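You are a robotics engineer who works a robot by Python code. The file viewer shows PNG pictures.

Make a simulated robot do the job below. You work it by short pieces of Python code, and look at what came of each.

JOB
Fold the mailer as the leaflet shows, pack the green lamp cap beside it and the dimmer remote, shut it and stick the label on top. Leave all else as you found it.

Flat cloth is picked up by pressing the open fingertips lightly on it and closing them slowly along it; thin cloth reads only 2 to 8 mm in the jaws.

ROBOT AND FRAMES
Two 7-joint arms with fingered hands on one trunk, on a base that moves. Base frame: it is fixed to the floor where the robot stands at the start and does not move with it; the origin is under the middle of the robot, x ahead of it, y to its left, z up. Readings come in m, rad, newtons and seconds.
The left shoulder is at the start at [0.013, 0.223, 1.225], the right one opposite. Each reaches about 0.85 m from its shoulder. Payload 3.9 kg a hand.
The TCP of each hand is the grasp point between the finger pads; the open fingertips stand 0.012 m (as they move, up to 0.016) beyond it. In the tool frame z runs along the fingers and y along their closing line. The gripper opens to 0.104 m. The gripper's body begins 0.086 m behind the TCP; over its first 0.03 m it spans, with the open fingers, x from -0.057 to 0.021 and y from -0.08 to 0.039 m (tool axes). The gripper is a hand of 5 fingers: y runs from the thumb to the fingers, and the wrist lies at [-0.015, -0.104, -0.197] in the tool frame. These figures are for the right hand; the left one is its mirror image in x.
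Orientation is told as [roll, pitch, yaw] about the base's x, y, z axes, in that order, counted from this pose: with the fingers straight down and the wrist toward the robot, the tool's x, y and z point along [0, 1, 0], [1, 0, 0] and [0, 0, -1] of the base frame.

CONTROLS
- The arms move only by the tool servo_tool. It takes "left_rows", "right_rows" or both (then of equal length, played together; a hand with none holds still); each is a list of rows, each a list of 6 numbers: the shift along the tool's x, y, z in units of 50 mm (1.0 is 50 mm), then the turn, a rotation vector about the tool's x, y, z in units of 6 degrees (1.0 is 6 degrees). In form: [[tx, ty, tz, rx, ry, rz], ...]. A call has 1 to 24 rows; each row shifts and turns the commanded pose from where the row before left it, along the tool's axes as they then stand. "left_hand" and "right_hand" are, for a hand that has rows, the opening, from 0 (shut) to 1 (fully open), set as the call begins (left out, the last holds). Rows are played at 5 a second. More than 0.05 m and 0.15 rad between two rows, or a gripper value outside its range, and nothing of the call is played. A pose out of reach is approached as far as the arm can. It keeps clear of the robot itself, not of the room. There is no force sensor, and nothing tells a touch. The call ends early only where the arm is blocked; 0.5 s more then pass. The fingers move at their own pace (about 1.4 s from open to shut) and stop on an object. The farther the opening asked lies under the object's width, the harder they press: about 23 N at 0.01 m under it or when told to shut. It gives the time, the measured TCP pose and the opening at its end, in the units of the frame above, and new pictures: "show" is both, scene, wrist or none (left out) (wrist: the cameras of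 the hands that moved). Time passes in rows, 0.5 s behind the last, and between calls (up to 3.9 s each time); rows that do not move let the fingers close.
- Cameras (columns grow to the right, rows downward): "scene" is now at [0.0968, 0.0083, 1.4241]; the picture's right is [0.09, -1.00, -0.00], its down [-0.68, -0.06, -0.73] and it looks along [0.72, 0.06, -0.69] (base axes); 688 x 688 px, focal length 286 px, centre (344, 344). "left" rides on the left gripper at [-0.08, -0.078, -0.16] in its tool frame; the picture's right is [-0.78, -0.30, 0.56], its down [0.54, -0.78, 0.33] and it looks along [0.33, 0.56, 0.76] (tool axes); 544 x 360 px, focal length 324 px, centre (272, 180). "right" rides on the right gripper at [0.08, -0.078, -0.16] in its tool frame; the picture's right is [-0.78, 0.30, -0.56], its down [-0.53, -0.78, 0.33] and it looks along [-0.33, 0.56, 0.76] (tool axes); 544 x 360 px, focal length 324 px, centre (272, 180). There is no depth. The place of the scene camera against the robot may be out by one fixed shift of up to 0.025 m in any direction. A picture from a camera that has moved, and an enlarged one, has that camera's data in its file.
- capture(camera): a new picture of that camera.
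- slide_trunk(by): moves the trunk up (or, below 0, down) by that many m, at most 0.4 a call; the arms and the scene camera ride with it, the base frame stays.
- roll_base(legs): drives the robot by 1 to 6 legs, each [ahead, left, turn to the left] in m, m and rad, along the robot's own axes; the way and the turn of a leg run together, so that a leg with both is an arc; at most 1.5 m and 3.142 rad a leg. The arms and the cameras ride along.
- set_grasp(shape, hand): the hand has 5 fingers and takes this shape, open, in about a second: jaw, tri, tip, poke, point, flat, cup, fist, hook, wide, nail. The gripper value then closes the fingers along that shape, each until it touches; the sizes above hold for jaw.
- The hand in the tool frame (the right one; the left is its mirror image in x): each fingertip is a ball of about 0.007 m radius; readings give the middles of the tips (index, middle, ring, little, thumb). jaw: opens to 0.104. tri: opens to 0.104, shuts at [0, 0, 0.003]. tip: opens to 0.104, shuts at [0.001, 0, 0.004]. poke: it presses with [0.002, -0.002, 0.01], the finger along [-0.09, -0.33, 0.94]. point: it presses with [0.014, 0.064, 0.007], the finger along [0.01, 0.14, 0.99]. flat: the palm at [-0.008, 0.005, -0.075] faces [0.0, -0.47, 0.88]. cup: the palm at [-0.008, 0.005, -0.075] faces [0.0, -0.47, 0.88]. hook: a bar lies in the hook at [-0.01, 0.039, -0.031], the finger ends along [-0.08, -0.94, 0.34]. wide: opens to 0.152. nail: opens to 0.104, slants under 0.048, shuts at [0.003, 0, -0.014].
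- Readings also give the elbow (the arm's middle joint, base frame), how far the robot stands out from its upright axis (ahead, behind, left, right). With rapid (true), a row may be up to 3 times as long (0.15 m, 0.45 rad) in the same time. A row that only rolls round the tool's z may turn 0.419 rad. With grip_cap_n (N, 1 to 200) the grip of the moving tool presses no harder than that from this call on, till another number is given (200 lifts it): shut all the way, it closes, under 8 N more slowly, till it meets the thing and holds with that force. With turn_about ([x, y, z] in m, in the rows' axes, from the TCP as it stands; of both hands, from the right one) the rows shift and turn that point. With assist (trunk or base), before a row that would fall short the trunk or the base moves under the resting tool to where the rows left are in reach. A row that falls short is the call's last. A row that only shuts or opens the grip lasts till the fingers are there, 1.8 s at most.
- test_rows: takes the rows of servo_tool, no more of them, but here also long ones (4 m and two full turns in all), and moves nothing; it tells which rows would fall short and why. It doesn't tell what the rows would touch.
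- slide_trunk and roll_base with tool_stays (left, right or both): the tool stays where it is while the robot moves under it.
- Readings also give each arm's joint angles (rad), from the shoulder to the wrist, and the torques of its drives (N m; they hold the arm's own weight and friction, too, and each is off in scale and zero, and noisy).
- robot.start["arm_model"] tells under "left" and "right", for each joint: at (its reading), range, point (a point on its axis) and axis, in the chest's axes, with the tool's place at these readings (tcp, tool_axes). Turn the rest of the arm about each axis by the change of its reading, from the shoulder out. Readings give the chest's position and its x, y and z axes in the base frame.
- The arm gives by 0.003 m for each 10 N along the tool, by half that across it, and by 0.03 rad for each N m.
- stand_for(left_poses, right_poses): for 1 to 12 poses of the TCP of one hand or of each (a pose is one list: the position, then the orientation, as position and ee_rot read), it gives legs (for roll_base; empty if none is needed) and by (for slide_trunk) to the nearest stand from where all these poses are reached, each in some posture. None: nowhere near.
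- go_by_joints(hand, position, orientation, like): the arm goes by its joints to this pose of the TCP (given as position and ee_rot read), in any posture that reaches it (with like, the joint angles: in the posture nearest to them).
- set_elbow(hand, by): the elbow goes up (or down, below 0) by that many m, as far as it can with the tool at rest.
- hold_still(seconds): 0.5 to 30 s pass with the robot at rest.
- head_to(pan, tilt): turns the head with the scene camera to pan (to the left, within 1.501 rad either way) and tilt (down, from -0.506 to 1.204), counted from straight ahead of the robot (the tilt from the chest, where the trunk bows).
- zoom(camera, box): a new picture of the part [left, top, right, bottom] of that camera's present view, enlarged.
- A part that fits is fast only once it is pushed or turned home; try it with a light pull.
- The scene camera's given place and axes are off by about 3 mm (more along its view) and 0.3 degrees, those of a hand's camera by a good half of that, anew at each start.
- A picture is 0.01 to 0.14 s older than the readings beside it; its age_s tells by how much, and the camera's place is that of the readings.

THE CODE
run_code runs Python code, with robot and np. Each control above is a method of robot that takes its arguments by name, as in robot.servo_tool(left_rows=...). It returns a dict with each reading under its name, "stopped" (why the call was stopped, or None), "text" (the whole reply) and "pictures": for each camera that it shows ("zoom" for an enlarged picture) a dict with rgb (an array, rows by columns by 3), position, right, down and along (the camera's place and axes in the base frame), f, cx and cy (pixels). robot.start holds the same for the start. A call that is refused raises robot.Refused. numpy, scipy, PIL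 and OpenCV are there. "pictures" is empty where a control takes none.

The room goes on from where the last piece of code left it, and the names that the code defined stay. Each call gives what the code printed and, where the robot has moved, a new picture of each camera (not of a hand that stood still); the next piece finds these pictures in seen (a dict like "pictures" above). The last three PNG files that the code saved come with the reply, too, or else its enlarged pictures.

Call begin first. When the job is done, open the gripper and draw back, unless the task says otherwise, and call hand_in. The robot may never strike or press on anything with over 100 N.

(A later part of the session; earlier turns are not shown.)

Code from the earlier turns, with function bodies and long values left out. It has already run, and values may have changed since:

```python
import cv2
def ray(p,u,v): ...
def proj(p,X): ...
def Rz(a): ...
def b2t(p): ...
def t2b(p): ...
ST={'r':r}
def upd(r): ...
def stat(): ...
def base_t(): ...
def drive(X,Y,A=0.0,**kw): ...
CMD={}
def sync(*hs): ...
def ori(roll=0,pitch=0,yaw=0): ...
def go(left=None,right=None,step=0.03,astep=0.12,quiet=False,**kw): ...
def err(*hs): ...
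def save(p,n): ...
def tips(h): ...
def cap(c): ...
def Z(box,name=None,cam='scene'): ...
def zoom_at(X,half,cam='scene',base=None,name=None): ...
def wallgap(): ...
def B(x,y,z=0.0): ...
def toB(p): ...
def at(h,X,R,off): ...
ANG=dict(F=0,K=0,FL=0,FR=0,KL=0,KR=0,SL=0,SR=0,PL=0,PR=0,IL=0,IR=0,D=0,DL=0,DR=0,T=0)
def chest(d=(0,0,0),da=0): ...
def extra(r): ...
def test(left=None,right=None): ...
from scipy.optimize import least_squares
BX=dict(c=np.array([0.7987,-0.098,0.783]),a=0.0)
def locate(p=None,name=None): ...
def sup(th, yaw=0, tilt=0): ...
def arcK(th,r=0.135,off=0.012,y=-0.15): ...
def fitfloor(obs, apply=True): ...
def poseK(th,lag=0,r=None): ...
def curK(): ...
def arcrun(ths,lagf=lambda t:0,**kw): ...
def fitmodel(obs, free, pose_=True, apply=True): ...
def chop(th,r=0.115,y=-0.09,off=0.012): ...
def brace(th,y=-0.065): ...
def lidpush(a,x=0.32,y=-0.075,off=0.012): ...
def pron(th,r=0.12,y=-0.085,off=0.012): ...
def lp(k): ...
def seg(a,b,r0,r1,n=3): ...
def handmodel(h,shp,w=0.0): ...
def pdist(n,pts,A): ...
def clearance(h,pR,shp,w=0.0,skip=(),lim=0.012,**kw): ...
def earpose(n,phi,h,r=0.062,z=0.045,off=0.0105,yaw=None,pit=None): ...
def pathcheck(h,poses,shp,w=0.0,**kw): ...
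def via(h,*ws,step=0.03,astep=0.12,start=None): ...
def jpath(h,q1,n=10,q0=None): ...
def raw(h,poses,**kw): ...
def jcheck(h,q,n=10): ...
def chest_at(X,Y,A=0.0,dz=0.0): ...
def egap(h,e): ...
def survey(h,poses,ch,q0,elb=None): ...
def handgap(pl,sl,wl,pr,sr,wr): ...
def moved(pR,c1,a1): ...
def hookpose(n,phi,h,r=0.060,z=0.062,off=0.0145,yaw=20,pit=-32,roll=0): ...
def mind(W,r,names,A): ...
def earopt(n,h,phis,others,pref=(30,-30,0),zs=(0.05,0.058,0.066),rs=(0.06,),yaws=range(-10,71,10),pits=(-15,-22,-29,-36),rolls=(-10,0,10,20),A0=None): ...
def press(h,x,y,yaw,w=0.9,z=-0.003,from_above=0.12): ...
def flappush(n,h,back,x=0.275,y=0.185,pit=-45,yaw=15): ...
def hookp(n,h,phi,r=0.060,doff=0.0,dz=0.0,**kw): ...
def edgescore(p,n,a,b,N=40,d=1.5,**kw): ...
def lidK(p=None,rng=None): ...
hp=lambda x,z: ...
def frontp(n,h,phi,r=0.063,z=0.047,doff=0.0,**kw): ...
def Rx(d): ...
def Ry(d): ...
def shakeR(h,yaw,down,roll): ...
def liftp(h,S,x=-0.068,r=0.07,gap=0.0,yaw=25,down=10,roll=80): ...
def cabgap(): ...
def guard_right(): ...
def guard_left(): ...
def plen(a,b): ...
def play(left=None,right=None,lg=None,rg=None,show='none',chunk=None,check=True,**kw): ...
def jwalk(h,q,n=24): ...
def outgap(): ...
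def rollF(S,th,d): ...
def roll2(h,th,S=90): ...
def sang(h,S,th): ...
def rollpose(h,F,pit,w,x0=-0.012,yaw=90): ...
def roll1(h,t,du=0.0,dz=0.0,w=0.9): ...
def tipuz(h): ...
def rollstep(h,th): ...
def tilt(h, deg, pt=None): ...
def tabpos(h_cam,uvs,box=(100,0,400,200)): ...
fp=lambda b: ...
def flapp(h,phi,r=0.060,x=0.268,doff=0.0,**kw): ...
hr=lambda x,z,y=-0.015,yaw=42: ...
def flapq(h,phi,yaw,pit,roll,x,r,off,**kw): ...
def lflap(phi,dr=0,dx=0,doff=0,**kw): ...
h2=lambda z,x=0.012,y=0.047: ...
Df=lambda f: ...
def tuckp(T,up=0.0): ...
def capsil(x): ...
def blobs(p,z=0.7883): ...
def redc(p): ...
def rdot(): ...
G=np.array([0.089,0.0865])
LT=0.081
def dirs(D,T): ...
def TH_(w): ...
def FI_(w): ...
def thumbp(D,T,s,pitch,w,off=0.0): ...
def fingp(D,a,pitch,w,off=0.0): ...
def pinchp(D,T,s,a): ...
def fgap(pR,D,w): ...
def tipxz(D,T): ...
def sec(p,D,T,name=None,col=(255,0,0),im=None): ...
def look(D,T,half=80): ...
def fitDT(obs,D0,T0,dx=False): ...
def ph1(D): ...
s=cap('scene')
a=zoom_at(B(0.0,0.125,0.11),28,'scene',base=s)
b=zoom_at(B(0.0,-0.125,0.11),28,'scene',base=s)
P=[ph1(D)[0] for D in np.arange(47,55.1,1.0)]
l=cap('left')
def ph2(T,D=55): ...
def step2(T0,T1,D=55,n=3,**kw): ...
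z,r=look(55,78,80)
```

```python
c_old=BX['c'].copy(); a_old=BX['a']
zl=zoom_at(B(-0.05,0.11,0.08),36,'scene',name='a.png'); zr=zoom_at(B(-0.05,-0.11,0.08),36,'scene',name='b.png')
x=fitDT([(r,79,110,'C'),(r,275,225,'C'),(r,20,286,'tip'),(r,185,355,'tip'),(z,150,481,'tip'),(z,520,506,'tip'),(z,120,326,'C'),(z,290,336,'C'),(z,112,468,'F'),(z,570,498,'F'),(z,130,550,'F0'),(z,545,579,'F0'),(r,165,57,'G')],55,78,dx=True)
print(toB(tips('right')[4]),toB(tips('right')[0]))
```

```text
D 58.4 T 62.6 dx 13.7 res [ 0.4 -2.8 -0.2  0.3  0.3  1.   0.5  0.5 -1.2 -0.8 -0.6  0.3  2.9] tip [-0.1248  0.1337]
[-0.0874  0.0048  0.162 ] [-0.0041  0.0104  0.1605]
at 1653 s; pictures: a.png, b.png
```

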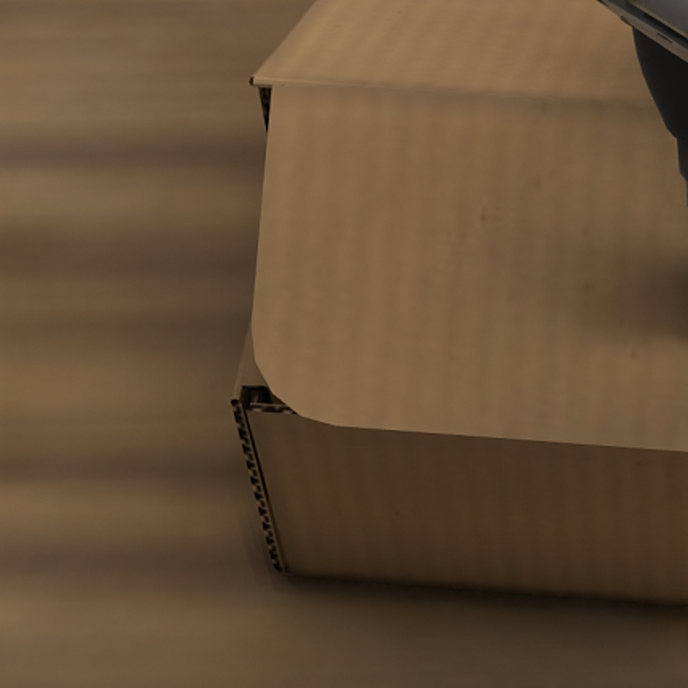

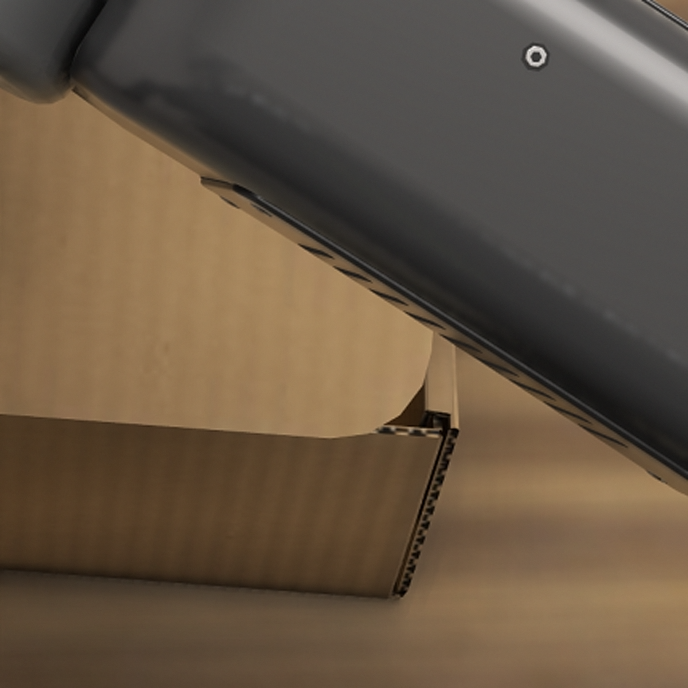

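```python
BX['c']=B(0.0137,0,0); ANG['D']=58.4; ANG['T']=62.6; print(BX)
def stopR(yaw=-86,pitch=-12,roll=12):
    # hand comes from the left; 'roll' leans its top away from the box
    return Rz(BX['a'])@Ry(roll)@ori(0,pitch,yaw)
IDXL=np.array([-0.0055,0.0486,0.004]); THL=np.array([0,-0.0496,0.003])
for roll in (8,12):
  for yaw in (-86,):
    Rl=stopR(yaw,-12,roll); pl=at('left',B(0.0905+0.0075+0.001,-0.02,0.068),Rl,IDXL)
    print(roll,yaw,'thumb',toB(pl[0]+Rl@THL),'wrist',toB(pl[0]+Rl@np.array([0.015,-0.104,-0.197])),clearance('left',pl,'jaw',0.8,lim=0.02),handgap(pl,'jaw',0.8,CMD['right'],'jaw',0.7))
for Xb,A in ((0.45,-25),(0.47,-25),(0.46,-32)):
    ch=chest_at(Xb,-0.085,np.radians(A)); print(Xb,A)
    survey('left',[(pl[0]+np.array([0.02,0.03,0.10]),Rl),pl],ch,[0.8,0.3,-0.2,1.0,0.3,-0.9,-1.0])
    survey('right',[CMD['right'],pinchp(68,104,0.043,0.06)[0]],ch,ST['r']['right_joint angles'])
```

```text
{'c': array([ 0.8989, -0.1088,  0.783 ]), 'a': -0.11}
8 -86 thumb [0.0951 0.0764 0.0489] wrist [0.129  0.172  0.2303] {'K': (-4, (0, -50, -26)), 'D': (-2, (0, -47, -38))} 0.098
12 -86 thumb [0.0938 0.0764 0.0492] wrist [0.1402 0.172  0.2278] {'K': (-5, (0, -50, 3)), 'D': (-1, (0, -47, -38))} 0.102
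0.45 -25
[ 0.67  0.35  0.12  1.14  1.09 -1.78 -1.11] 0.0 0.0 elb [0.785 0.127 1.047] gap 0.193 wr [1.077 0.077 1.111]
[ 0.59  0.27  0.08  0.98  1.04 -1.58 -1.28] 0.0 0.0 elb [0.761 0.111 1.025] gap 0.209 wr [1.057 0.047 1.011]
[ 0.72 -0.09 -1.24  1.73  0.13 -1.66  1.  ] 0.0 0.0 elb [ 0.581 -0.34   1.039] gap 0.168 wr [ 0.736 -0.102  1.144]
[ 0.64  0.01 -1.45  1.74 -0.29 -1.4   1.22] 0.0 0.0 elb [ 0.546 -0.362  1.015] gap 0.135 wr [ 0.686 -0.096  1.058]
0.47 -25
[ 0.59  0.35  0.11  1.25  1.12 -1.78 -1.05] 0.0 0.0 elb [0.79  0.137 1.034] gap 0.183 wr [1.077 0.077 1.111]
[ 0.51  0.28  0.06  1.1   1.07 -1.58 -1.22] 0.0 0.0 elb [0.763 0.121 1.011] gap 0.199 wr [1.057 0.047 1.011]
[ 0.7  -0.07 -1.26  1.8   0.11 -1.7   1.02] 0.0 0.0 elb [ 0.593 -0.345  1.032] gap 0.164 wr [ 0.736 -0.102  1.144]
[ 0.62  0.04 -1.48  1.8  -0.31 -1.45  1.24] 0.0 0.0 elb [ 0.558 -0.367  1.012] gap 0.13 wr [ 0.686 -0.096  1.058]
0.46 -32
[ 0.49  0.45  0.23  1.33  1.17 -1.79 -1.02] 0.0 0.0 elb [0.793 0.139 1.027] gap 0.181 wr [1.077 0.077 1.111]
[ 0.41  0.35  0.18  1.19  1.1  -1.59 -1.19] 0.0 0.0 elb [0.764 0.123 1.003] gap 0.197 wr [1.057 0.047 1.011]
[ 0.72 -0.17 -1.29  1.69  0.14 -1.62  0.96] 0.0 0.0 elb [ 0.568 -0.332  1.041] gap 0.174 wr [ 0.736 -0.102  1.144]
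[ 0.63 -0.05 -1.5   1.71 -0.27 -1.36  1.18] 0.0 0.0 elb [ 0.53  -0.353  1.015] gap 0.143 wr [ 0.686 -0.096  1.058]
at 1653 s; pictures: none, as the robot has not moved
```

```python
pr0=CMD['right']
r_=drive(0.45,-0.085,0.0,tool_stays='right'); print(extra(r_)); sync('left'); stat(); err('right'); print(wallgap(),outgap(),cabgap())
t=(np.array([1.05,0.17,0.95]),ori(0,-15,-25))
survey('left',[t],chest(),ST['r']['left_joint angles'])
```

```text
{}
left p [0.9167 0.2175 0.9002] rpy [  0.1 -12.    4.8] w 0.0307 jaw elb [0.49  0.237 0.965] q [0.026, 0.319, 0.051, 1.967, 0.204, -1.145, 0.173]
right p [ 0.8434 -0.0971  0.9468] rpy [ 0.1  0.  -6.5] w 0.0751 jaw elb [ 0.662 -0.37   1.026] q [0.642, 0.227, -1.077, 2.007, 0.08, -1.861, 1.192]
base [ 0.45   -0.0843] -0.007 chest [ 0.4188 -0.087   1.276 ] t 1655.6 out [0.518, 0.301, 0.389, 0.348] trunk [-0.391, 0.001]
right at [ 0.8434 -0.0971  0.9468] err mm [ 1.4  1.4 -0. ] deg [ 0.1  0.2 -0.2] w 0.0751 elb [ 0.662 -0.37   1.026]
0.08261134461544994 0.0832545274174718 0.1713331865895365
[ 0.52  0.34 -0.05  1.44  0.71 -1.12 -0.44] 0.0 0.0 elb [0.631 0.243 1.017] gap 0.077 wr [0.919 0.248 1.113]
at 1656 s; pictures: scene, right, left
```

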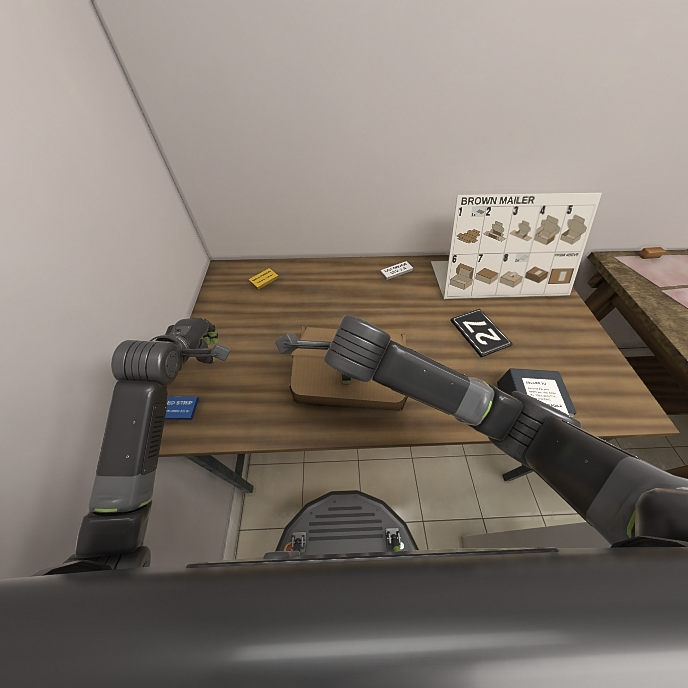

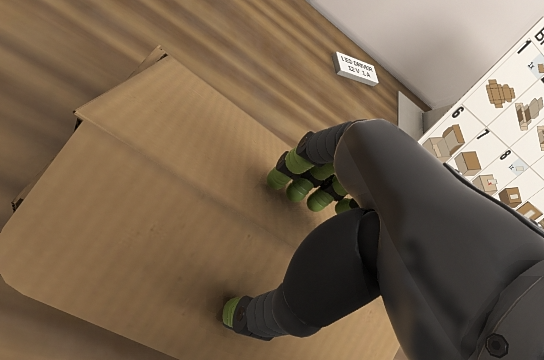

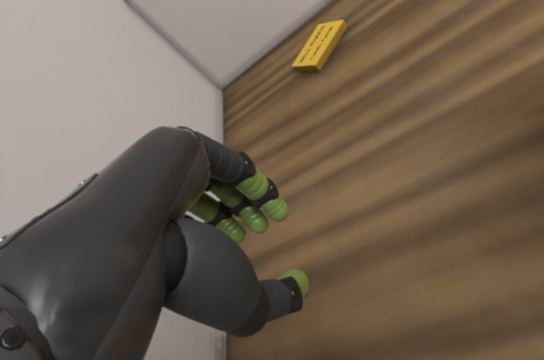

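```python
go(left=(np.array([1.09,0.14,0.94]),ori(0,-15,-25)),step=0.015,lg=0.8); print(wallgap(),outgap())
for A in (-8,-16,-25):
    x,y,a=base_t()
    r_=upd(robot.roll_base(legs=[[0.0,0.0,float(np.radians(A)-a)]],tool_stays='both'))
    print(A,extra(r_),r_.get('stopped'),base_t(),'gap',round(wallgap(),3),round(cabgap(),3)); err('left','right')
    if wallgap()<0.06: upd(robot.set_elbow(hand='left',by=-0.04))
stat()
```

```text
left elbow gap 0.074 -> 0.145
left at [1.093  0.1389 0.9426] err mm [ 3.  -1.1  2.6] deg [-0.  -0.  -0.2] w 0.0842 elb [0.664 0.212 1.033]
0.10823956147589364 0.11127771445296297
-8 {} None (np.float64(0.4517663030618018), np.float64(-0.0890764133644381), -0.13999999999999999) gap 0.098 0.166
left at [1.093  0.1386 0.9428] err mm [ 3.  -1.4  2.8] deg [ 0.2 -0.1 -0.3] w 0.0842 elb [0.67  0.222 1.02 ]
right at [ 0.8434 -0.0978  0.9472] err mm [1.4 0.7 0.4] deg [ 0.2  0.3 -0.5] w 0.0718 elb [ 0.631 -0.362  1.026]
-16 {} None (np.float64(0.4503162360704436), np.float64(-0.08859964746740555), -0.28200000000000003) gap 0.085 0.17
left at [1.0931 0.1384 0.9427] err mm [ 3.1 -1.6  2.7] deg [ 0.3  0.1 -0.6] w 0.0842 elb [0.676 0.235 1.009]
right at [ 0.8436 -0.0978  0.9476] err mm [1.6 0.7 0.8] deg [ 0.2  0.5 -0.6] w 0.0738 elb [ 0.611 -0.353  1.034]
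-25 {} None (np.float64(0.4486246912721951), np.float64(-0.08581600305844835), -0.43000000000000005) gap 0.074 0.175
left at [1.093  0.139  0.9427] err mm [ 3.  -1.   2.7] deg [ 0.1  0.1 -0.8] w 0.0842 elb [0.679 0.246 1.007]
right at [ 0.8442 -0.0974  0.9483] err mm [2.2 1.1 1.5] deg [ 0.4  0.7 -0.6] w 0.0739 elb [ 0.583 -0.342  1.034]
left p [1.093  0.139  0.9427] rpy [  0.1 -14.9 -25.8] w 0.0842 jaw elb [0.679 0.246 1.007] q [0.14, 0.543, 0.377, 1.658, 0.752, -1.105, -0.326]
right p [ 0.8442 -0.0974  0.9483] rpy [ 0.3  0.6 -6.9] w 0.0739 jaw elb [ 0.583 -0.342  1.034] q [0.712, -0.099, -1.216, 1.73, 0.124, -1.679, 0.998]
base [ 0.4486 -0.0858] -0.43 chest [ 0.4242 -0.0738  1.2772] t 1669.6 out [0.552, 0.3, 0.54, 0.28] trunk [-0.391, 0.0]
at 1670 s; pictures: scene, left
```

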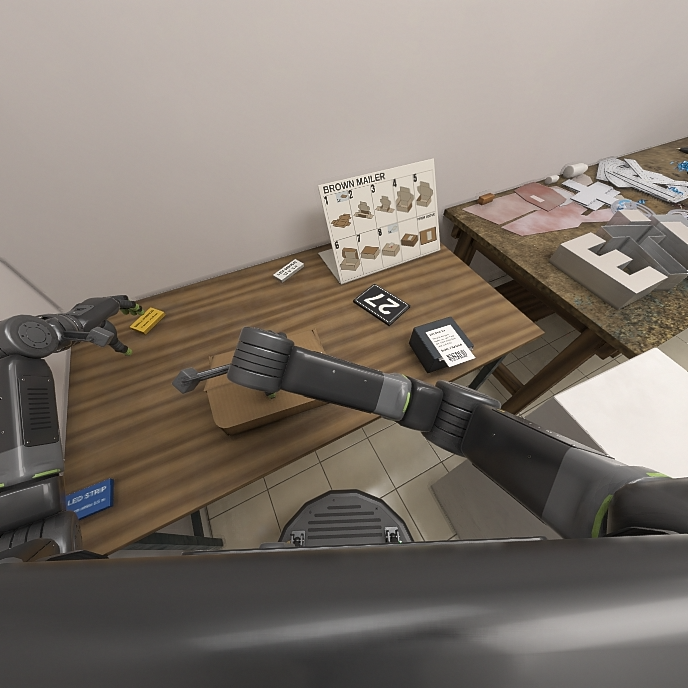

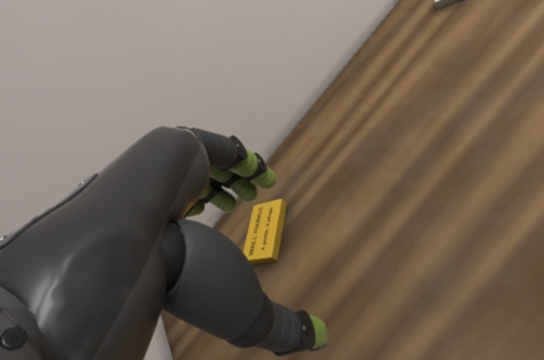

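```python
sync('left','right')
upd(robot.head_to(pan=0.40,tilt=0.95))
Rl=stopR(-89.5,-12,12)
def stopp(gap,dz=0.0): return at('left',B(0.0905+0.0075+gap,-0.022,0.068+dz),Rl,IDXL)
w1=(np.array([1.07,0.04,0.93]),ori(0,-14,-55)); w2=stopp(0.035,0.04); w3=stopp(0.02)
P=via('left',w1,w2,w3,step=0.015,astep=0.08)
print(pathcheck('left',P,'jaw',0.8,lim=0.04),min(handgap(p,'jaw',0.8,CMD['right'],'jaw',0.7) for p in P),test(left=P))
play(left=P); err('left','right'); stat(); print(wallgap())
print(toB(tips('left')[0]),toB(tips('left')[4]))
```

```text
{'SL': 36, 'K': 19, 'D': 23, 'KL': 37, 'PL': 39, 'IL': 40, 'DL': 37} 0.114 {}
left elbow gap 0.073 -> 0.116
left at [ 1.0223 -0.0971  0.8416] err mm [-0.5 -1.2 -2.3] deg [ 0.2 -0.   0.1] w 0.0842 elb [0.791 0.108 1.052]
right at [ 0.8446 -0.0973  0.9483] err mm [0.4 0.1 0. ] deg [0.1 0.1 0.1] w 0.0733 elb [ 0.587 -0.34   1.034]
left p [ 1.0223 -0.0971  0.8416] rpy [-12.3 -11.4 -93.2] w 0.0842 jaw elb [0.791 0.108 1.052] q [0.716, 0.307, -0.059, 0.752, 1.14, -1.536, -1.384]
right p [ 0.8446 -0.0973  0.9483] rpy [ 0.5  0.7 -6.9] w 0.0733 jaw elb [ 0.587 -0.34   1.034] q [0.712, -0.101, -1.218, 1.73, 0.124, -1.679, 1.0]
base [ 0.4487 -0.0858] -0.43 chest [ 0.4256 -0.0741  1.2763] t 1680.8 out [0.601, 0.3, 0.441, 0.281] trunk [-0.391, 0.0]
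0.21160687139741552
[ 0.1168 -0.023   0.0656] [0.1182 0.0735 0.0465]
at 1681 s; pictures: scene, left
```

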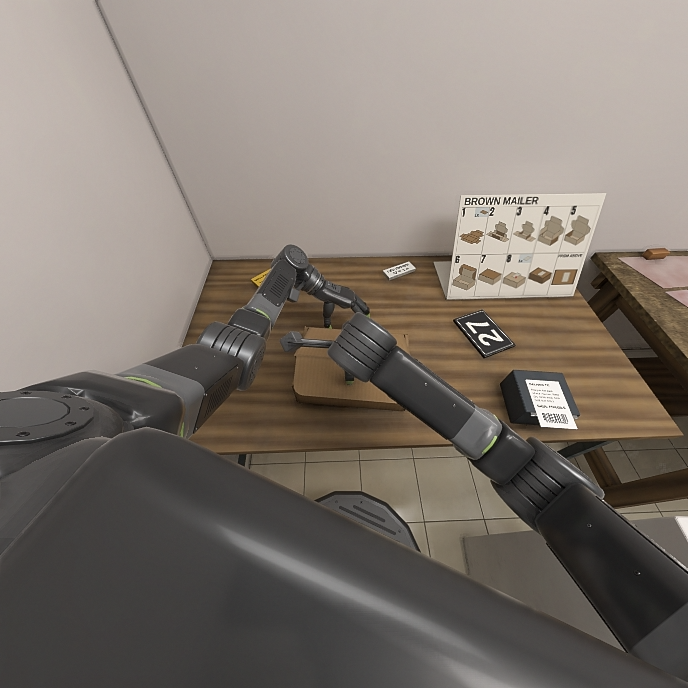

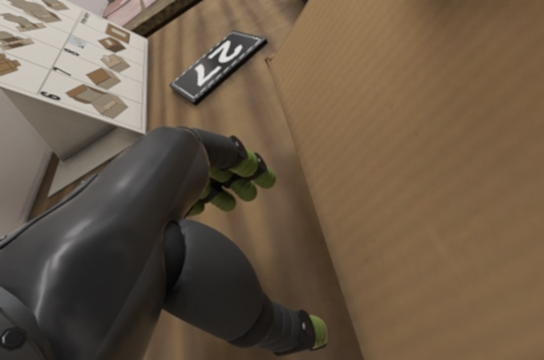

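```python
z,r=look(58.4,62.6,90); l=cap('left'); im=sec(l,58.4,62.6)
pts=np.array([proj(l,t2b(B(0.0905,y,0.0865))) for y in (0.1,-0.1235)]); cv2.polylines(im,[np.round((pts-.5)*16).astype(np.int32)],False,(0,255,0),1,cv2.LINE_AA,4); save(im,'l.png')
```

```text
at 1681 s; pictures: w.png, w2.png, l.png
```

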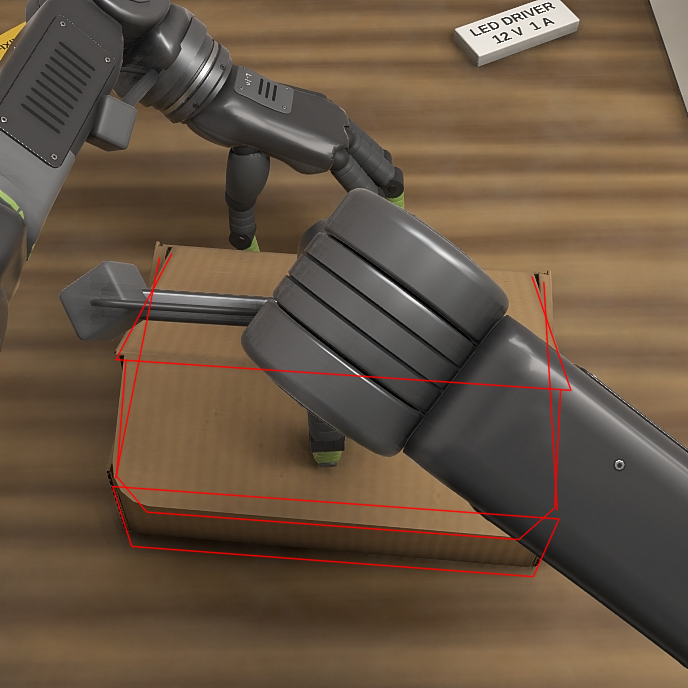

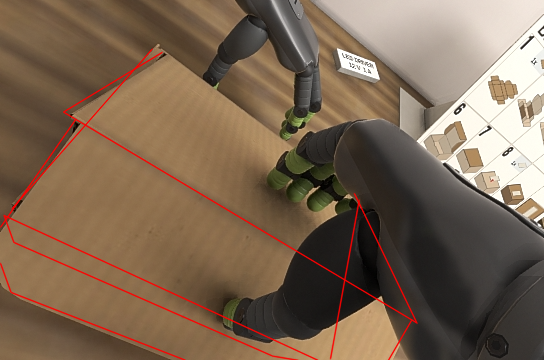

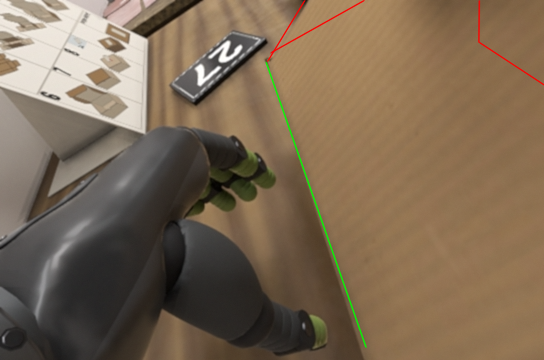

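```python
BX['c']=B(0.003,0,0)
go(left=stopp(0.006,0.002),step=0.005); go(left=stopp(0.0005,0.002),step=0.002)
print(toB(tips('left')[0]),toB(tips('left')[4]))
l=cap('left'); r=cap('right')
x=fitDT([(r,77,112,'C'),(r,275,227,'C'),(r,20,298,'tip'),(r,160,355,'tip'),(r,15,208,'F'),(r,166,53,'G')],58,62,dx=True)
sec(r,x[0],x[1],'w2.png'); print(toB(tips('right')[4]),toB(tips('right')[0]),ST['r']['right_fingertips'])
```

```text
left at [ 1.0138 -0.0961  0.8441] err mm [ 2.  -1.4 -1.8] deg [ 0.2 -0.1  0.1] w 0.0842 elb [0.782 0.111 1.043]
left at [ 1.0085 -0.0948  0.8452] err mm [ 2.1 -0.7 -0.7] deg [ 0.2 -0.1  0.1] w 0.0842 elb [0.78  0.118 1.036]
[ 0.0999 -0.0223  0.0692] [0.1012 0.0743 0.0501]
D 58.7 T 53.0 dx 1.7 res [ 1.2 -1.2 -0.6  0.6 -1.5  1.9] tip [-0.1311  0.1444]
[-0.1027  0.0066  0.1629] [-0.015   0.0111  0.1614] [[0.006, 0.0433, 0.0034], [-0.0112, 0.044, 0.0037], [-0.0276, 0.0441, -0.0007], [-0.0413, 0.0428, -0.0129], [0.0007, -0.0444, 0.0029]]
at 1683 s; pictures: scene, left, w2.png
```

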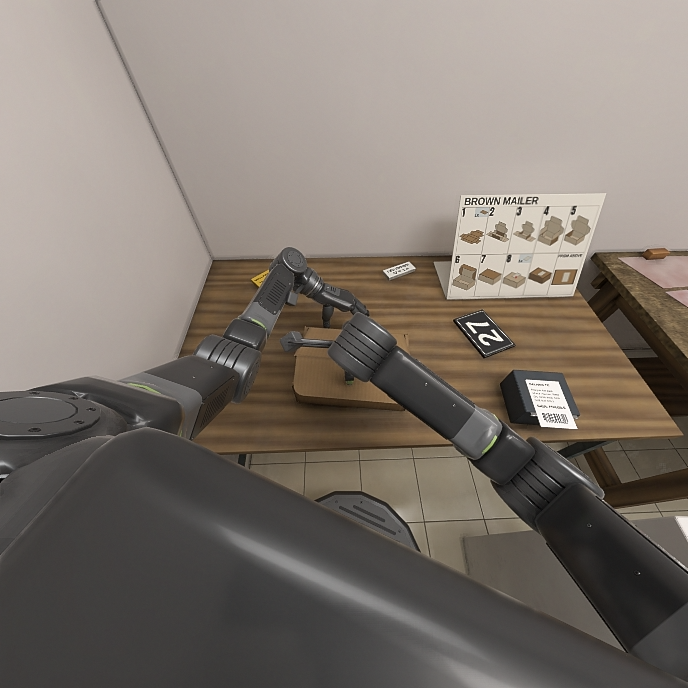

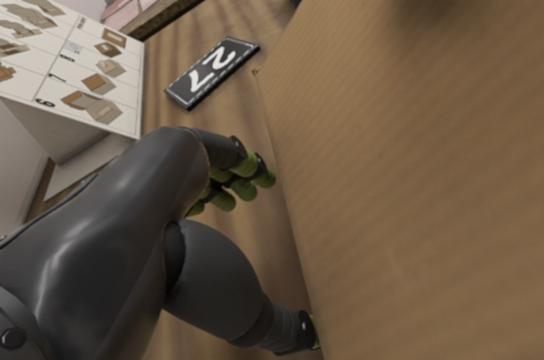

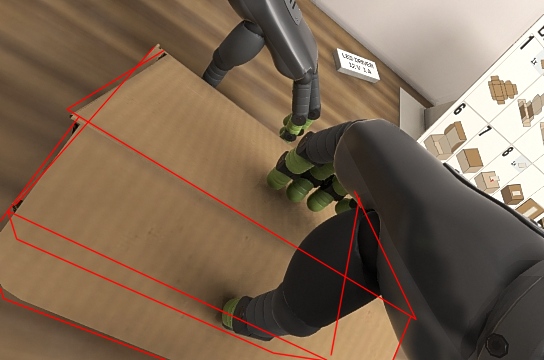

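```python
from scipy.optimize import brentq
BX['c']=B(0.0017,0,0)
WJ=0.70; RHO=0.0095
def hov(D,T,s,gap=0.004):
    pi=brentq(lambda p: fgap(thumbp(D,T,s,p,WJ),D,WJ)[0]-gap+1e-7*p,-45,25,xtol=0.02)
    return thumbp(D,T,s,pi,WJ),pi
def ph2(T):
    f=(T-57.5)/47.5; D=58.7-1.7*min(1,2*f)
    return hov(D,T,0.049-0.0043*f,0.001+0.004*min(1,3*f))+(D,)
for T in (57.5,70,85,105): p,pi,D=ph2(T); print(T,D,round(pi,1),p[0].round(4),tipxz(D,T))
print(CMD['right'][0])
P=[ph2(T)[0] for T in np.arange(59,85.1,2)]
play(right=P); err('right','left')
z,r=look(57,85,90); print(ST['r']['right_fingertips'])
```

```text
57.5 58.7 -1.2 [ 0.8447 -0.0988  0.9494] [-0.1285  0.1388]
70 57.80526315789474 -7.2 [ 0.8498 -0.0994  0.9475] [-0.1184  0.1272]
85 57.0 -10.5 [ 0.858  -0.1003  0.943 ] [-0.103  0.115]
105 57.0 -10.6 [ 0.8712 -0.1017  0.9343] [-0.0782  0.1018]
[ 0.8442 -0.0974  0.9483]
right at [ 0.8571 -0.1004  0.9429] err mm [-0.9 -0.1 -0.1] deg [0.2 0.4 0.3] w 0.0731 elb [ 0.599 -0.376  1.059]
left at [ 1.008  -0.095   0.8456] err mm [ 1.6 -0.9 -0.3] deg [ 0.2 -0.1  0.1] w 0.0839 elb [0.779 0.115 1.039]
[[0.006, 0.0433, 0.0034], [-0.0112, 0.044, 0.0037], [-0.0276, 0.0441, -0.0007], [-0.0413, 0.0428, -0.0129], [-0.0005, -0.0453, 0.0024]]
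at 1686 s; pictures: scene, right, w.png, w2.png
```

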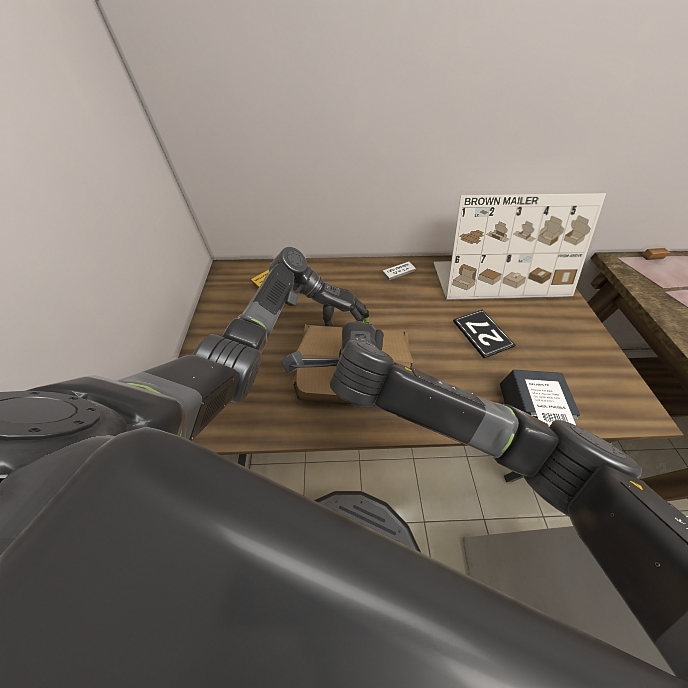

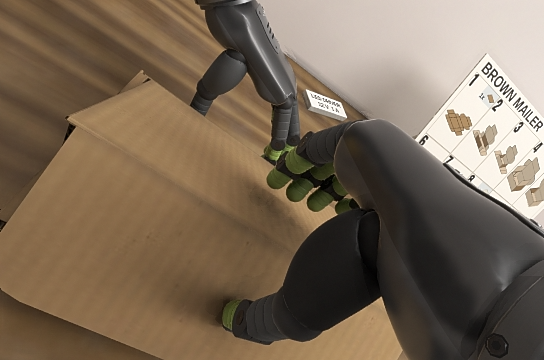

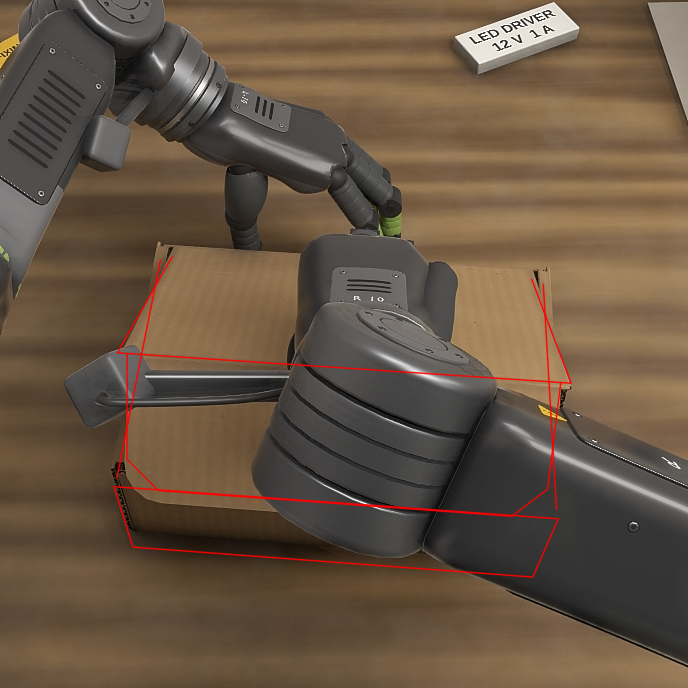

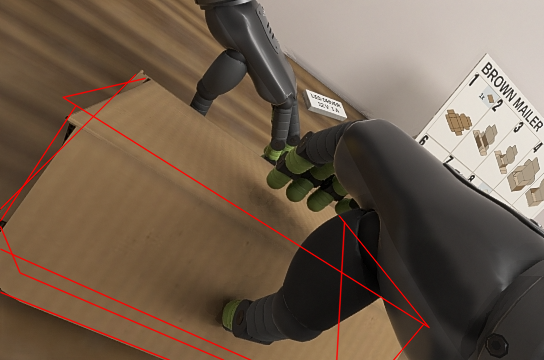

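```python
zl=zoom_at(B(-0.03,0.10,0.09),50,'scene',name='a.png')
rz=Z([0,50,272,340],'b.png','right')
l=cap('left'); save(l['rgb'],'l.png')
print(toB(tips('right')[4]),toB(tips('right')[0]),toB(tips('left')[0]),toB(tips('left')[4]))
```

```text
[-0.0914  0.0031  0.1496] [-0.004   0.01    0.1641] [ 0.0988 -0.0216  0.0679] [0.0999 0.0653 0.0501]
at 1686 s; pictures: a.png, b.png, l.png
```

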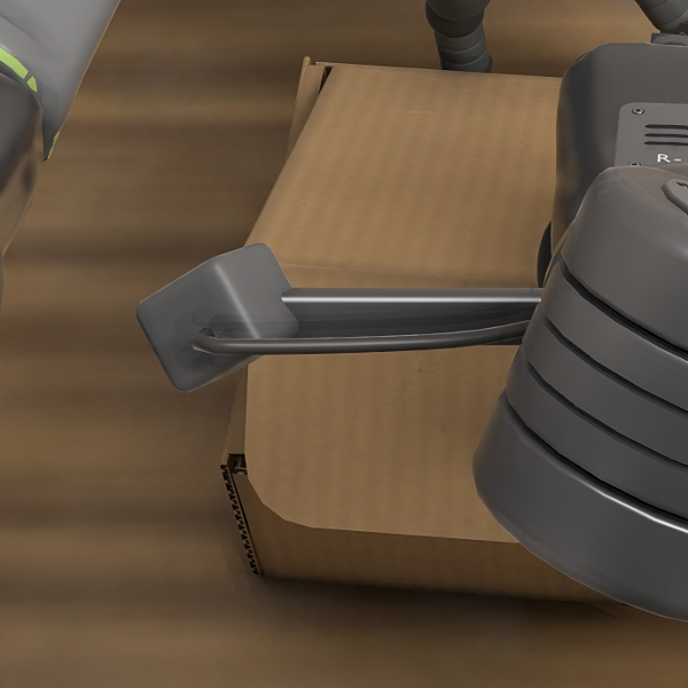

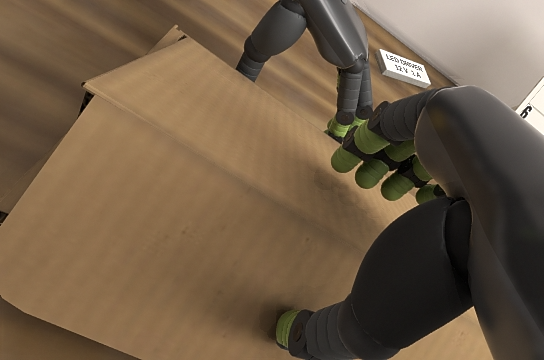

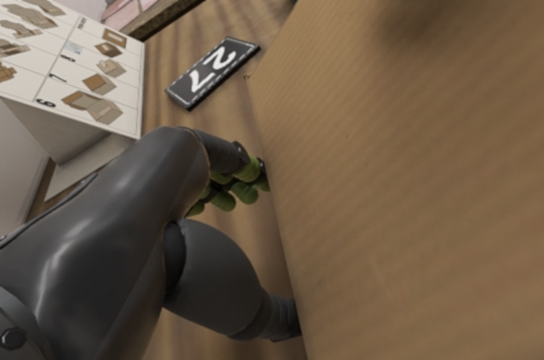

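```python
def fit2(obs,D0,T0,thumb=True,tipfree=False):
    Pt=toB(tips('right')[4])[[0,2]]
    def f(x):
        C,u,n,t,m=dirs(x[0],x[1]); e=[]
        ti=np.radians(x[4])*tipfree; piv=np.array([0.09,-0.003]); Rt=np.array([[np.cos(ti),np.sin(ti)],[-np.sin(ti),np.cos(ti)]])
        W=lambda q: piv+Rt@(q-piv)+np.array([x[2]/1000,0])
        pts={'C':C+0.0015*(n+m)/(1+n@m),'tip':C+LT*t+0.0015*m,'F':np.array([-0.089,0.087]),'F0':np.array([-0.0905,-0.003]),'G':G+np.array([0.001,0.001])}
        for p,uu,vv,k,sc in obs:
            o,d=ray(p,uu,vv); o2=toB(b2t(o))[[0,2]]; d2=toB(b2t(o+d))[[0,2]]-o2; d2/=np.linalg.norm(d2)
            q=W(pts[k])-o2; e.append((d2[0]*q[1]-d2[1]*q[0])*1000+sc*x[3])
        if thumb: e.append(((Pt-W(C))@(Rt@m)-RHO)*1000)
        f.s=(Pt-W(C))@(Rt@t)
        return np.array(e+[0.01*(x[0]-D0),0.01*(x[1]-T0),0.01*x[2],0.01*x[3],0.05*x[4]])
    s=least_squares(f,[D0,T0,0,0,0]); rr=f(s.x); print('D %.1f T %.1f dx %.1f scene off %.1f tip-over %.1f'%tuple(s.x),'s %.4f'%f.s,'res',rr[:-5].round(1),'tip',tipxz(*s.x[:2])); return s.x
ob=[(rz,96,90,'C',0),(rz,330,233,'C',0),(rz,25,313,'tip',0),(rz,120,350,'tip',0),(rz,188,38,'G',0),(l,251,82,'G',0),(l,303,345,'G',0),
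(zl,335,66,'G',1),(zl,285,265,'C',1),(zl,315,526,'tip',1),(zl,500,541,'tip',1),(zl,240,473,'F',1),(zl,265,576,'F0',1)]
x=fit2(ob,62,70); x=fit2(ob,62,70,tipfree=True); x=fit2(ob,62,70,thumb=False)
```

```text
D 60.5 T 73.3 dx 3.3 scene off 5.1 tip-over 0.0 s 0.0400 res [-0.3 -0.4 -0.9 -1.2  2.1  3.  -2.   2.6  0.7  0.8  1.3 -0.4 -5.   0.9] tip [-0.117   0.1138]
D 60.3 T 73.2 dx 3.8 scene off 5.1 tip-over -0.3 s 0.0400 res [-0.4 -0.4 -0.9 -1.2  2.2  3.1 -2.   2.7  0.7  0.9  1.3 -0.7 -4.9  1. ] tip [-0.1169  0.1148]
D 60.7 T 73.9 dx 3.5 scene off 5.0 tip-over 0.0 s 0.0396 res [-0.6 -0.7 -0.5 -0.8  2.2  3.2 -1.9  2.6  0.3  0.9  1.3 -0.3 -4.9] tip [-0.1165  0.1126]
at 1686 s; pictures: none, as the robot has not moved
```

```python
BX['c']=B(0.0033,0,0)
def ph2b(T):
    f=(T-73.3)/31.7; D=60.5-3.5*min(1,1.6*f)
    return hov(D,T,0.040-0.003*f,0.009-0.003*f)+(D,)
for T in (73.3,82,92,105): p,pi,D=ph2b(T); print(T,D,round(pi,1),p[0].round(4),tipxz(D,T))
print(CMD['right'][0])
P=[ph2b(T)[0] for T in np.arange(74,92.1,2)]
play(right=P); err('right','left')
zl=zoom_at(B(-0.03,0.10,0.09),50,'scene',name='a.png')
rz=Z([0,50,272,340],'b.png','right'); l=cap('left'); save(l['rgb'],'l.png')
print(toB(tips('right')[4]),toB(tips('right')[0]),toB(tips('left')[0]),toB(tips('left')[4]))
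```

```text
73.3 60.5 -8.9 [ 0.8569 -0.1002  0.9429] [-0.117   0.1139]
82 58.963091482649844 -8.2 [ 0.8627 -0.1008  0.9427] [-0.1072  0.111 ]
92 57.19652996845426 -6.5 [ 0.87   -0.1016  0.9424] [-0.095   0.1088]
105 57.0 -5.1 [ 0.8778 -0.1025  0.9375] [-0.0782  0.1018]
[ 0.858  -0.1003  0.943 ]
right at [ 0.871  -0.102   0.9413] err mm [ 1.  -0.4 -1.1] deg [0.1 0.2 0.1] w 0.0752 elb [ 0.62  -0.38   1.089]
left at [ 1.0082 -0.095   0.8451] err mm [ 1.8 -0.9 -0.8] deg [ 0.2 -0.1  0.3] w 0.0839 elb [0.779 0.115 1.039]
[-0.082   0.0028  0.1502] [0.0069 0.0098 0.1597] [ 0.0957 -0.0204  0.0669] [0.0979 0.0705 0.0481]
at 1689 s; pictures: scene, right, a.png, b.png, l.png
```

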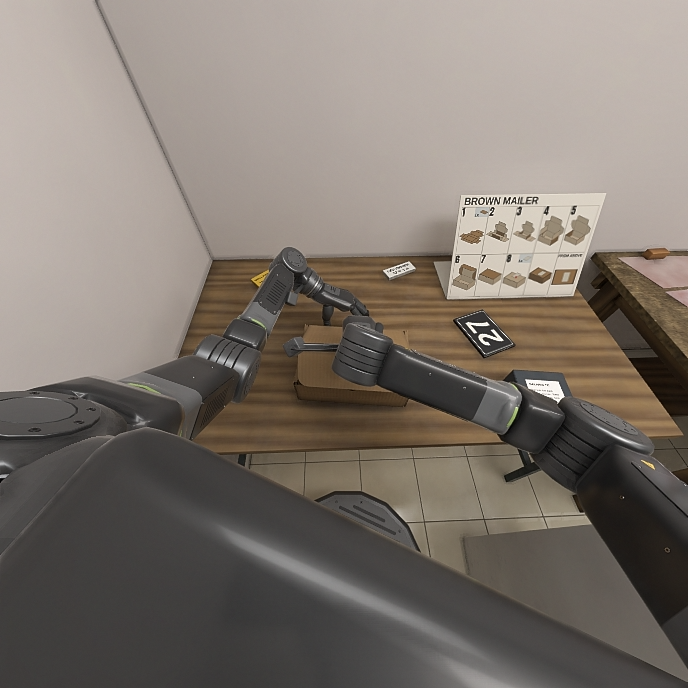

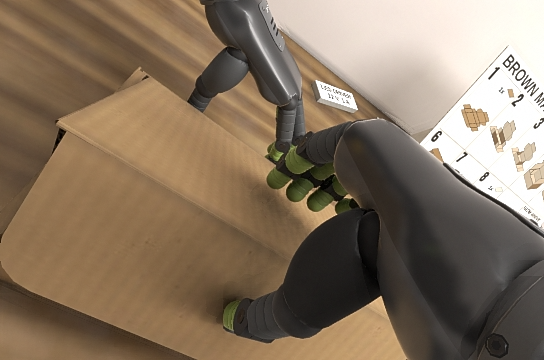

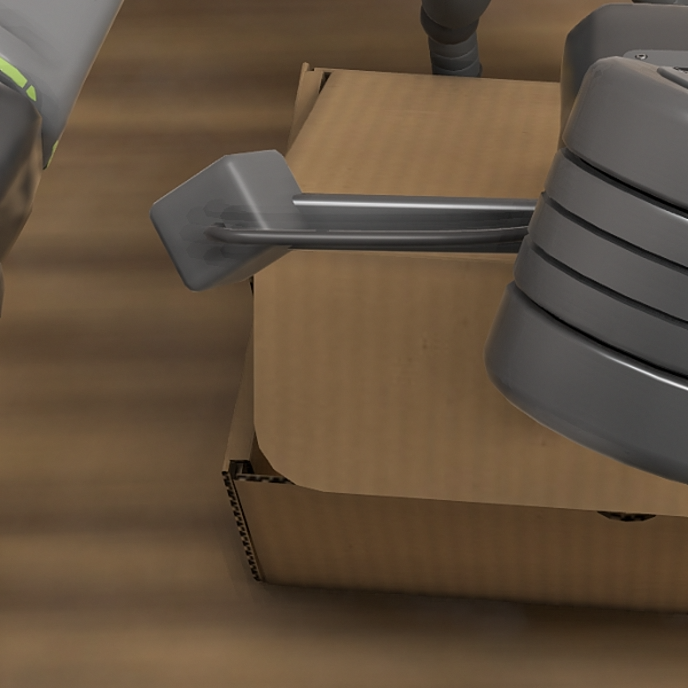

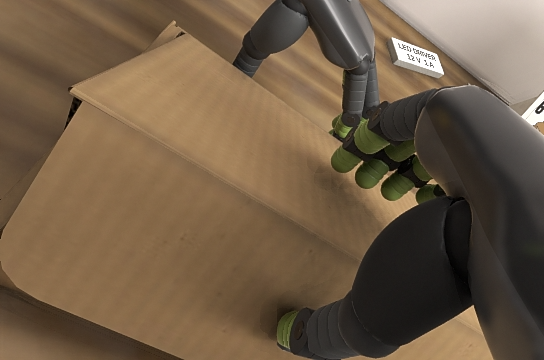

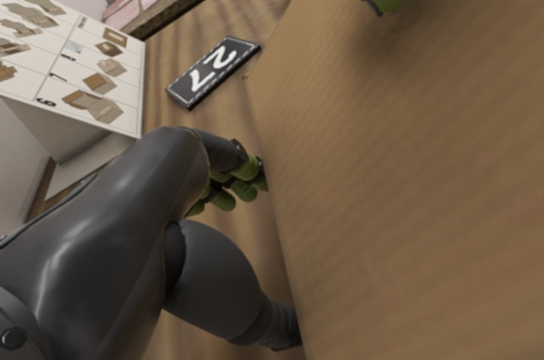

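```python
ob=[(rz,82,95,'C',0),(rz,330,245,'C',0),(rz,30,291,'tip',0),(rz,150,350,'tip',0),(rz,186,35,'G',0),(l,249,82,'G',0),(l,302,345,'G',0),
(zl,335,70,'G',1),(zl,325,492,'tip',1),(zl,595,511,'tip',1),(zl,243,478,'F',1),(zl,266,583,'F0',1)]
x=fit2(ob,57,92); x=fit2(ob,57,92,tipfree=True); x=fit2(ob,57,92,thumb=False)
```

```text
D 58.0 T 87.8 dx 1.2 scene off 4.7 tip-over 0.0 s 0.0376 res [-1.  -0.5 -2.1  0.9  2.5  2.4 -0.7  2.1  1.3  1.2 -0.4 -4.3 -0.7] tip [-0.1003  0.1094]
D 57.8 T 87.7 dx 1.5 scene off 4.8 tip-over -0.2 s 0.0376 res [-1.  -0.5 -2.1  0.9  2.5  2.5 -0.7  2.2  1.4  1.2 -0.6 -4.2 -0.7] tip [-0.1003  0.11  ]
D 57.9 T 87.5 dx 1.0 scene off 4.9 tip-over 0.0 s 0.0379 res [-0.8 -0.4 -2.4  0.6  2.4  2.3 -0.9  2.1  1.4  1.2 -0.4 -4.3] tip [-0.1005  0.1099]
at 1689 s; pictures: none, as the robot has not moved
```

```python
BX['c']=B(0.0012,0,0)
cur=CMD['right']
def ph2c(T):
    f=(T-88)/18; return hov(58-0.5*f,T,0.0376-0.0012*f,0.0085-0.002*f)[0]
d0=cur[0]-ph2c(88)[0]; print(d0)
P=[(ph2c(T)[0]+d0,ph2c(T)[1]) for T in np.arange(90,106.1,2)]
play(right=P); err('right','left')
zl=zoom_at(B(-0.03,0.10,0.09),50,'scene',name='a.png')
rz=Z([0,50,272,340],'b.png','right'); l=cap('left'); save(l['rgb'],'l.png')
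print(toB(tips('right')[4]),toB(tips('right')[0]),toB(tips('left')[0]),toB(tips('left')[4]))
```

```text
[ 0.0014 -0.0002 -0.0007]
right at [ 0.8813 -0.1035  0.9355] err mm [ 0.8 -0.7 -0.4] deg [0.  0.3 0.2] w 0.0748 elb [ 0.63  -0.382  1.102]
left at [ 1.0082 -0.0949  0.8451] err mm [ 1.8 -0.8 -0.8] deg [ 0.2 -0.1  0.3] w 0.0832 elb [0.778 0.118 1.037]
[-0.0722  0.0029  0.1455] [0.0161 0.0096 0.153 ] [ 0.0944 -0.0203  0.0669] [0.0967 0.0706 0.0481]
at 1691 s; pictures: scene, right, a.png, b.png, l.png
```

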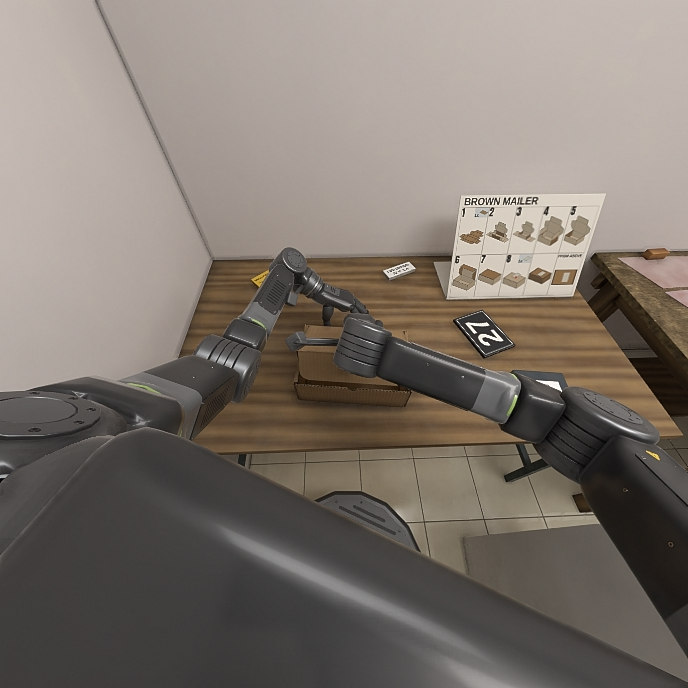

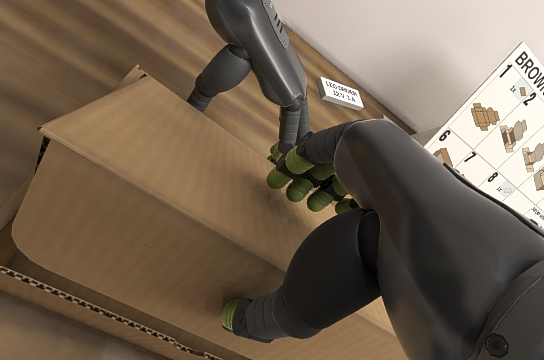

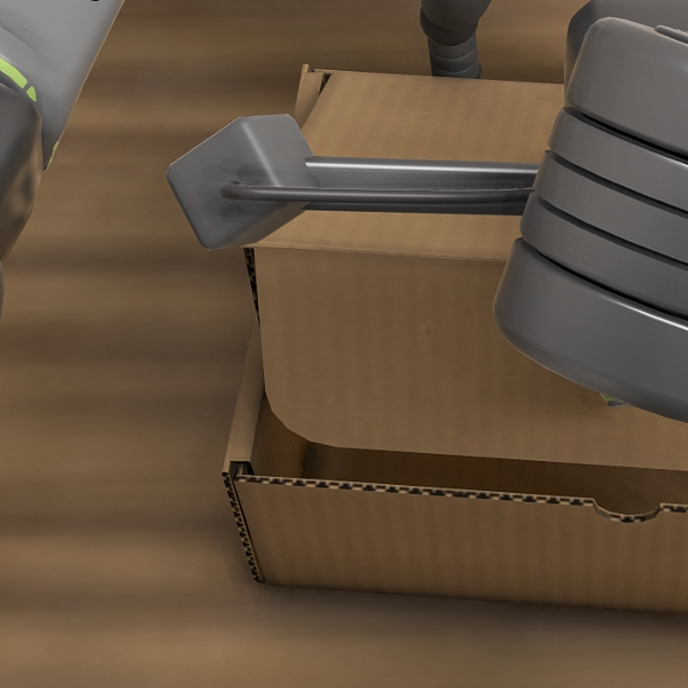

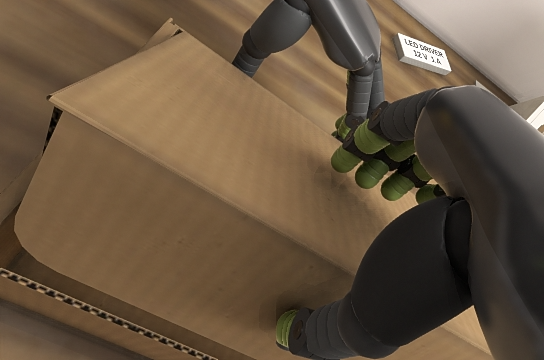

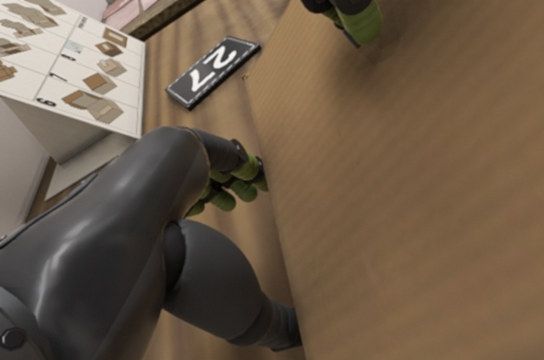

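```python
ob=[(rz,62,104,'C',0),(rz,330,266,'C',0),(rz,42,263,'tip',0),(rz,250,357,'tip',0),(rz,184,31,'G',0),(l,249,82,'G',0),(l,302,345,'G',0),(rz,5,274,'F',0),(rz,200,353,'F',0),
(zl,335,71,'G',1),(zl,262,247,'C',1),(zl,500,259,'C',1),(zl,340,447,'tip',1),(zl,680,469,'tip',1),(zl,243,479,'F',1),(zl,580,500,'F',1),(zl,266,584,'F0',1)]
x=fit2(ob,57,105); x=fit2(ob,57,105,thumb=False)
```

```text
D 58.1 T 104.6 dx 2.0 scene off 3.9 tip-over 0.0 s 0.0349 res [-1.1  0.7 -0.6 -0.   2.1  4.5  1.3 -2.1 -3.5  2.6  0.6 -0.5  0.8  0.1
  0.4 -0.6 -3.4 -0.2] tip [-0.0791  0.0987]
D 58.1 T 104.5 dx 2.0 scene off 3.9 tip-over 0.0 s 0.0349 res [-1.1  0.7 -0.6 -0.1  2.1  4.5  1.3 -2.1 -3.6  2.6  0.7 -0.5  0.8  0.1
  0.4 -0.6 -3.4] tip [-0.0791  0.0988]
at 1691 s; pictures: none, as the robot has not moved
```

```python
BX['c']=B(0.002,0,0)
cur=CMD['right']
def ph3(D):
    f=(D-58.1)/11; return hov(D,104.6-0.5*f,0.0349,0.0075-0.005*f)
d0=cur[0]-ph3(58.1)[0][0]; print(d0,ph3(58.1)[1],ph3(69)[1])
P=[(ph3(D)[0][0]+d0,ph3(D)[0][1]) for D in np.arange(59,69.1,1)]
print(test(right=P))
play(right=P); err('right','left')
zl=zoom_at(B(-0.03,0.10,0.09),50,'scene',name='a.png')
rz=Z([0,50,272,340],'b.png','right'); l=cap('left'); save(l['rgb'],'l.png')
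print(toB(tips('right')[4]),toB(tips('right')[0]),toB(tips('left')[0]),toB(tips('left')[4]))
```

```text
[ 0.0003 -0.     -0.0011] -5.730537575435249 -12.625759589028412
{}
right at [ 0.8706 -0.1018  0.9101] err mm [-0.1 -0.1  0.9] deg [0.1 0.6 0.4] w 0.0748 elb [ 0.615 -0.384  1.082]
left at [ 1.0082 -0.095   0.8451] err mm [ 1.8 -0.9 -0.8] deg [ 0.2 -0.1  0.3] w 0.0839 elb [0.778 0.118 1.037]
[-0.0838  0.0033  0.1148] [0.0029 0.0102 0.1328] [ 0.0921 -0.0213  0.0677] [0.0947 0.0705 0.0481]
at 1694 s; pictures: scene, right, a.png, b.png, l.png
```

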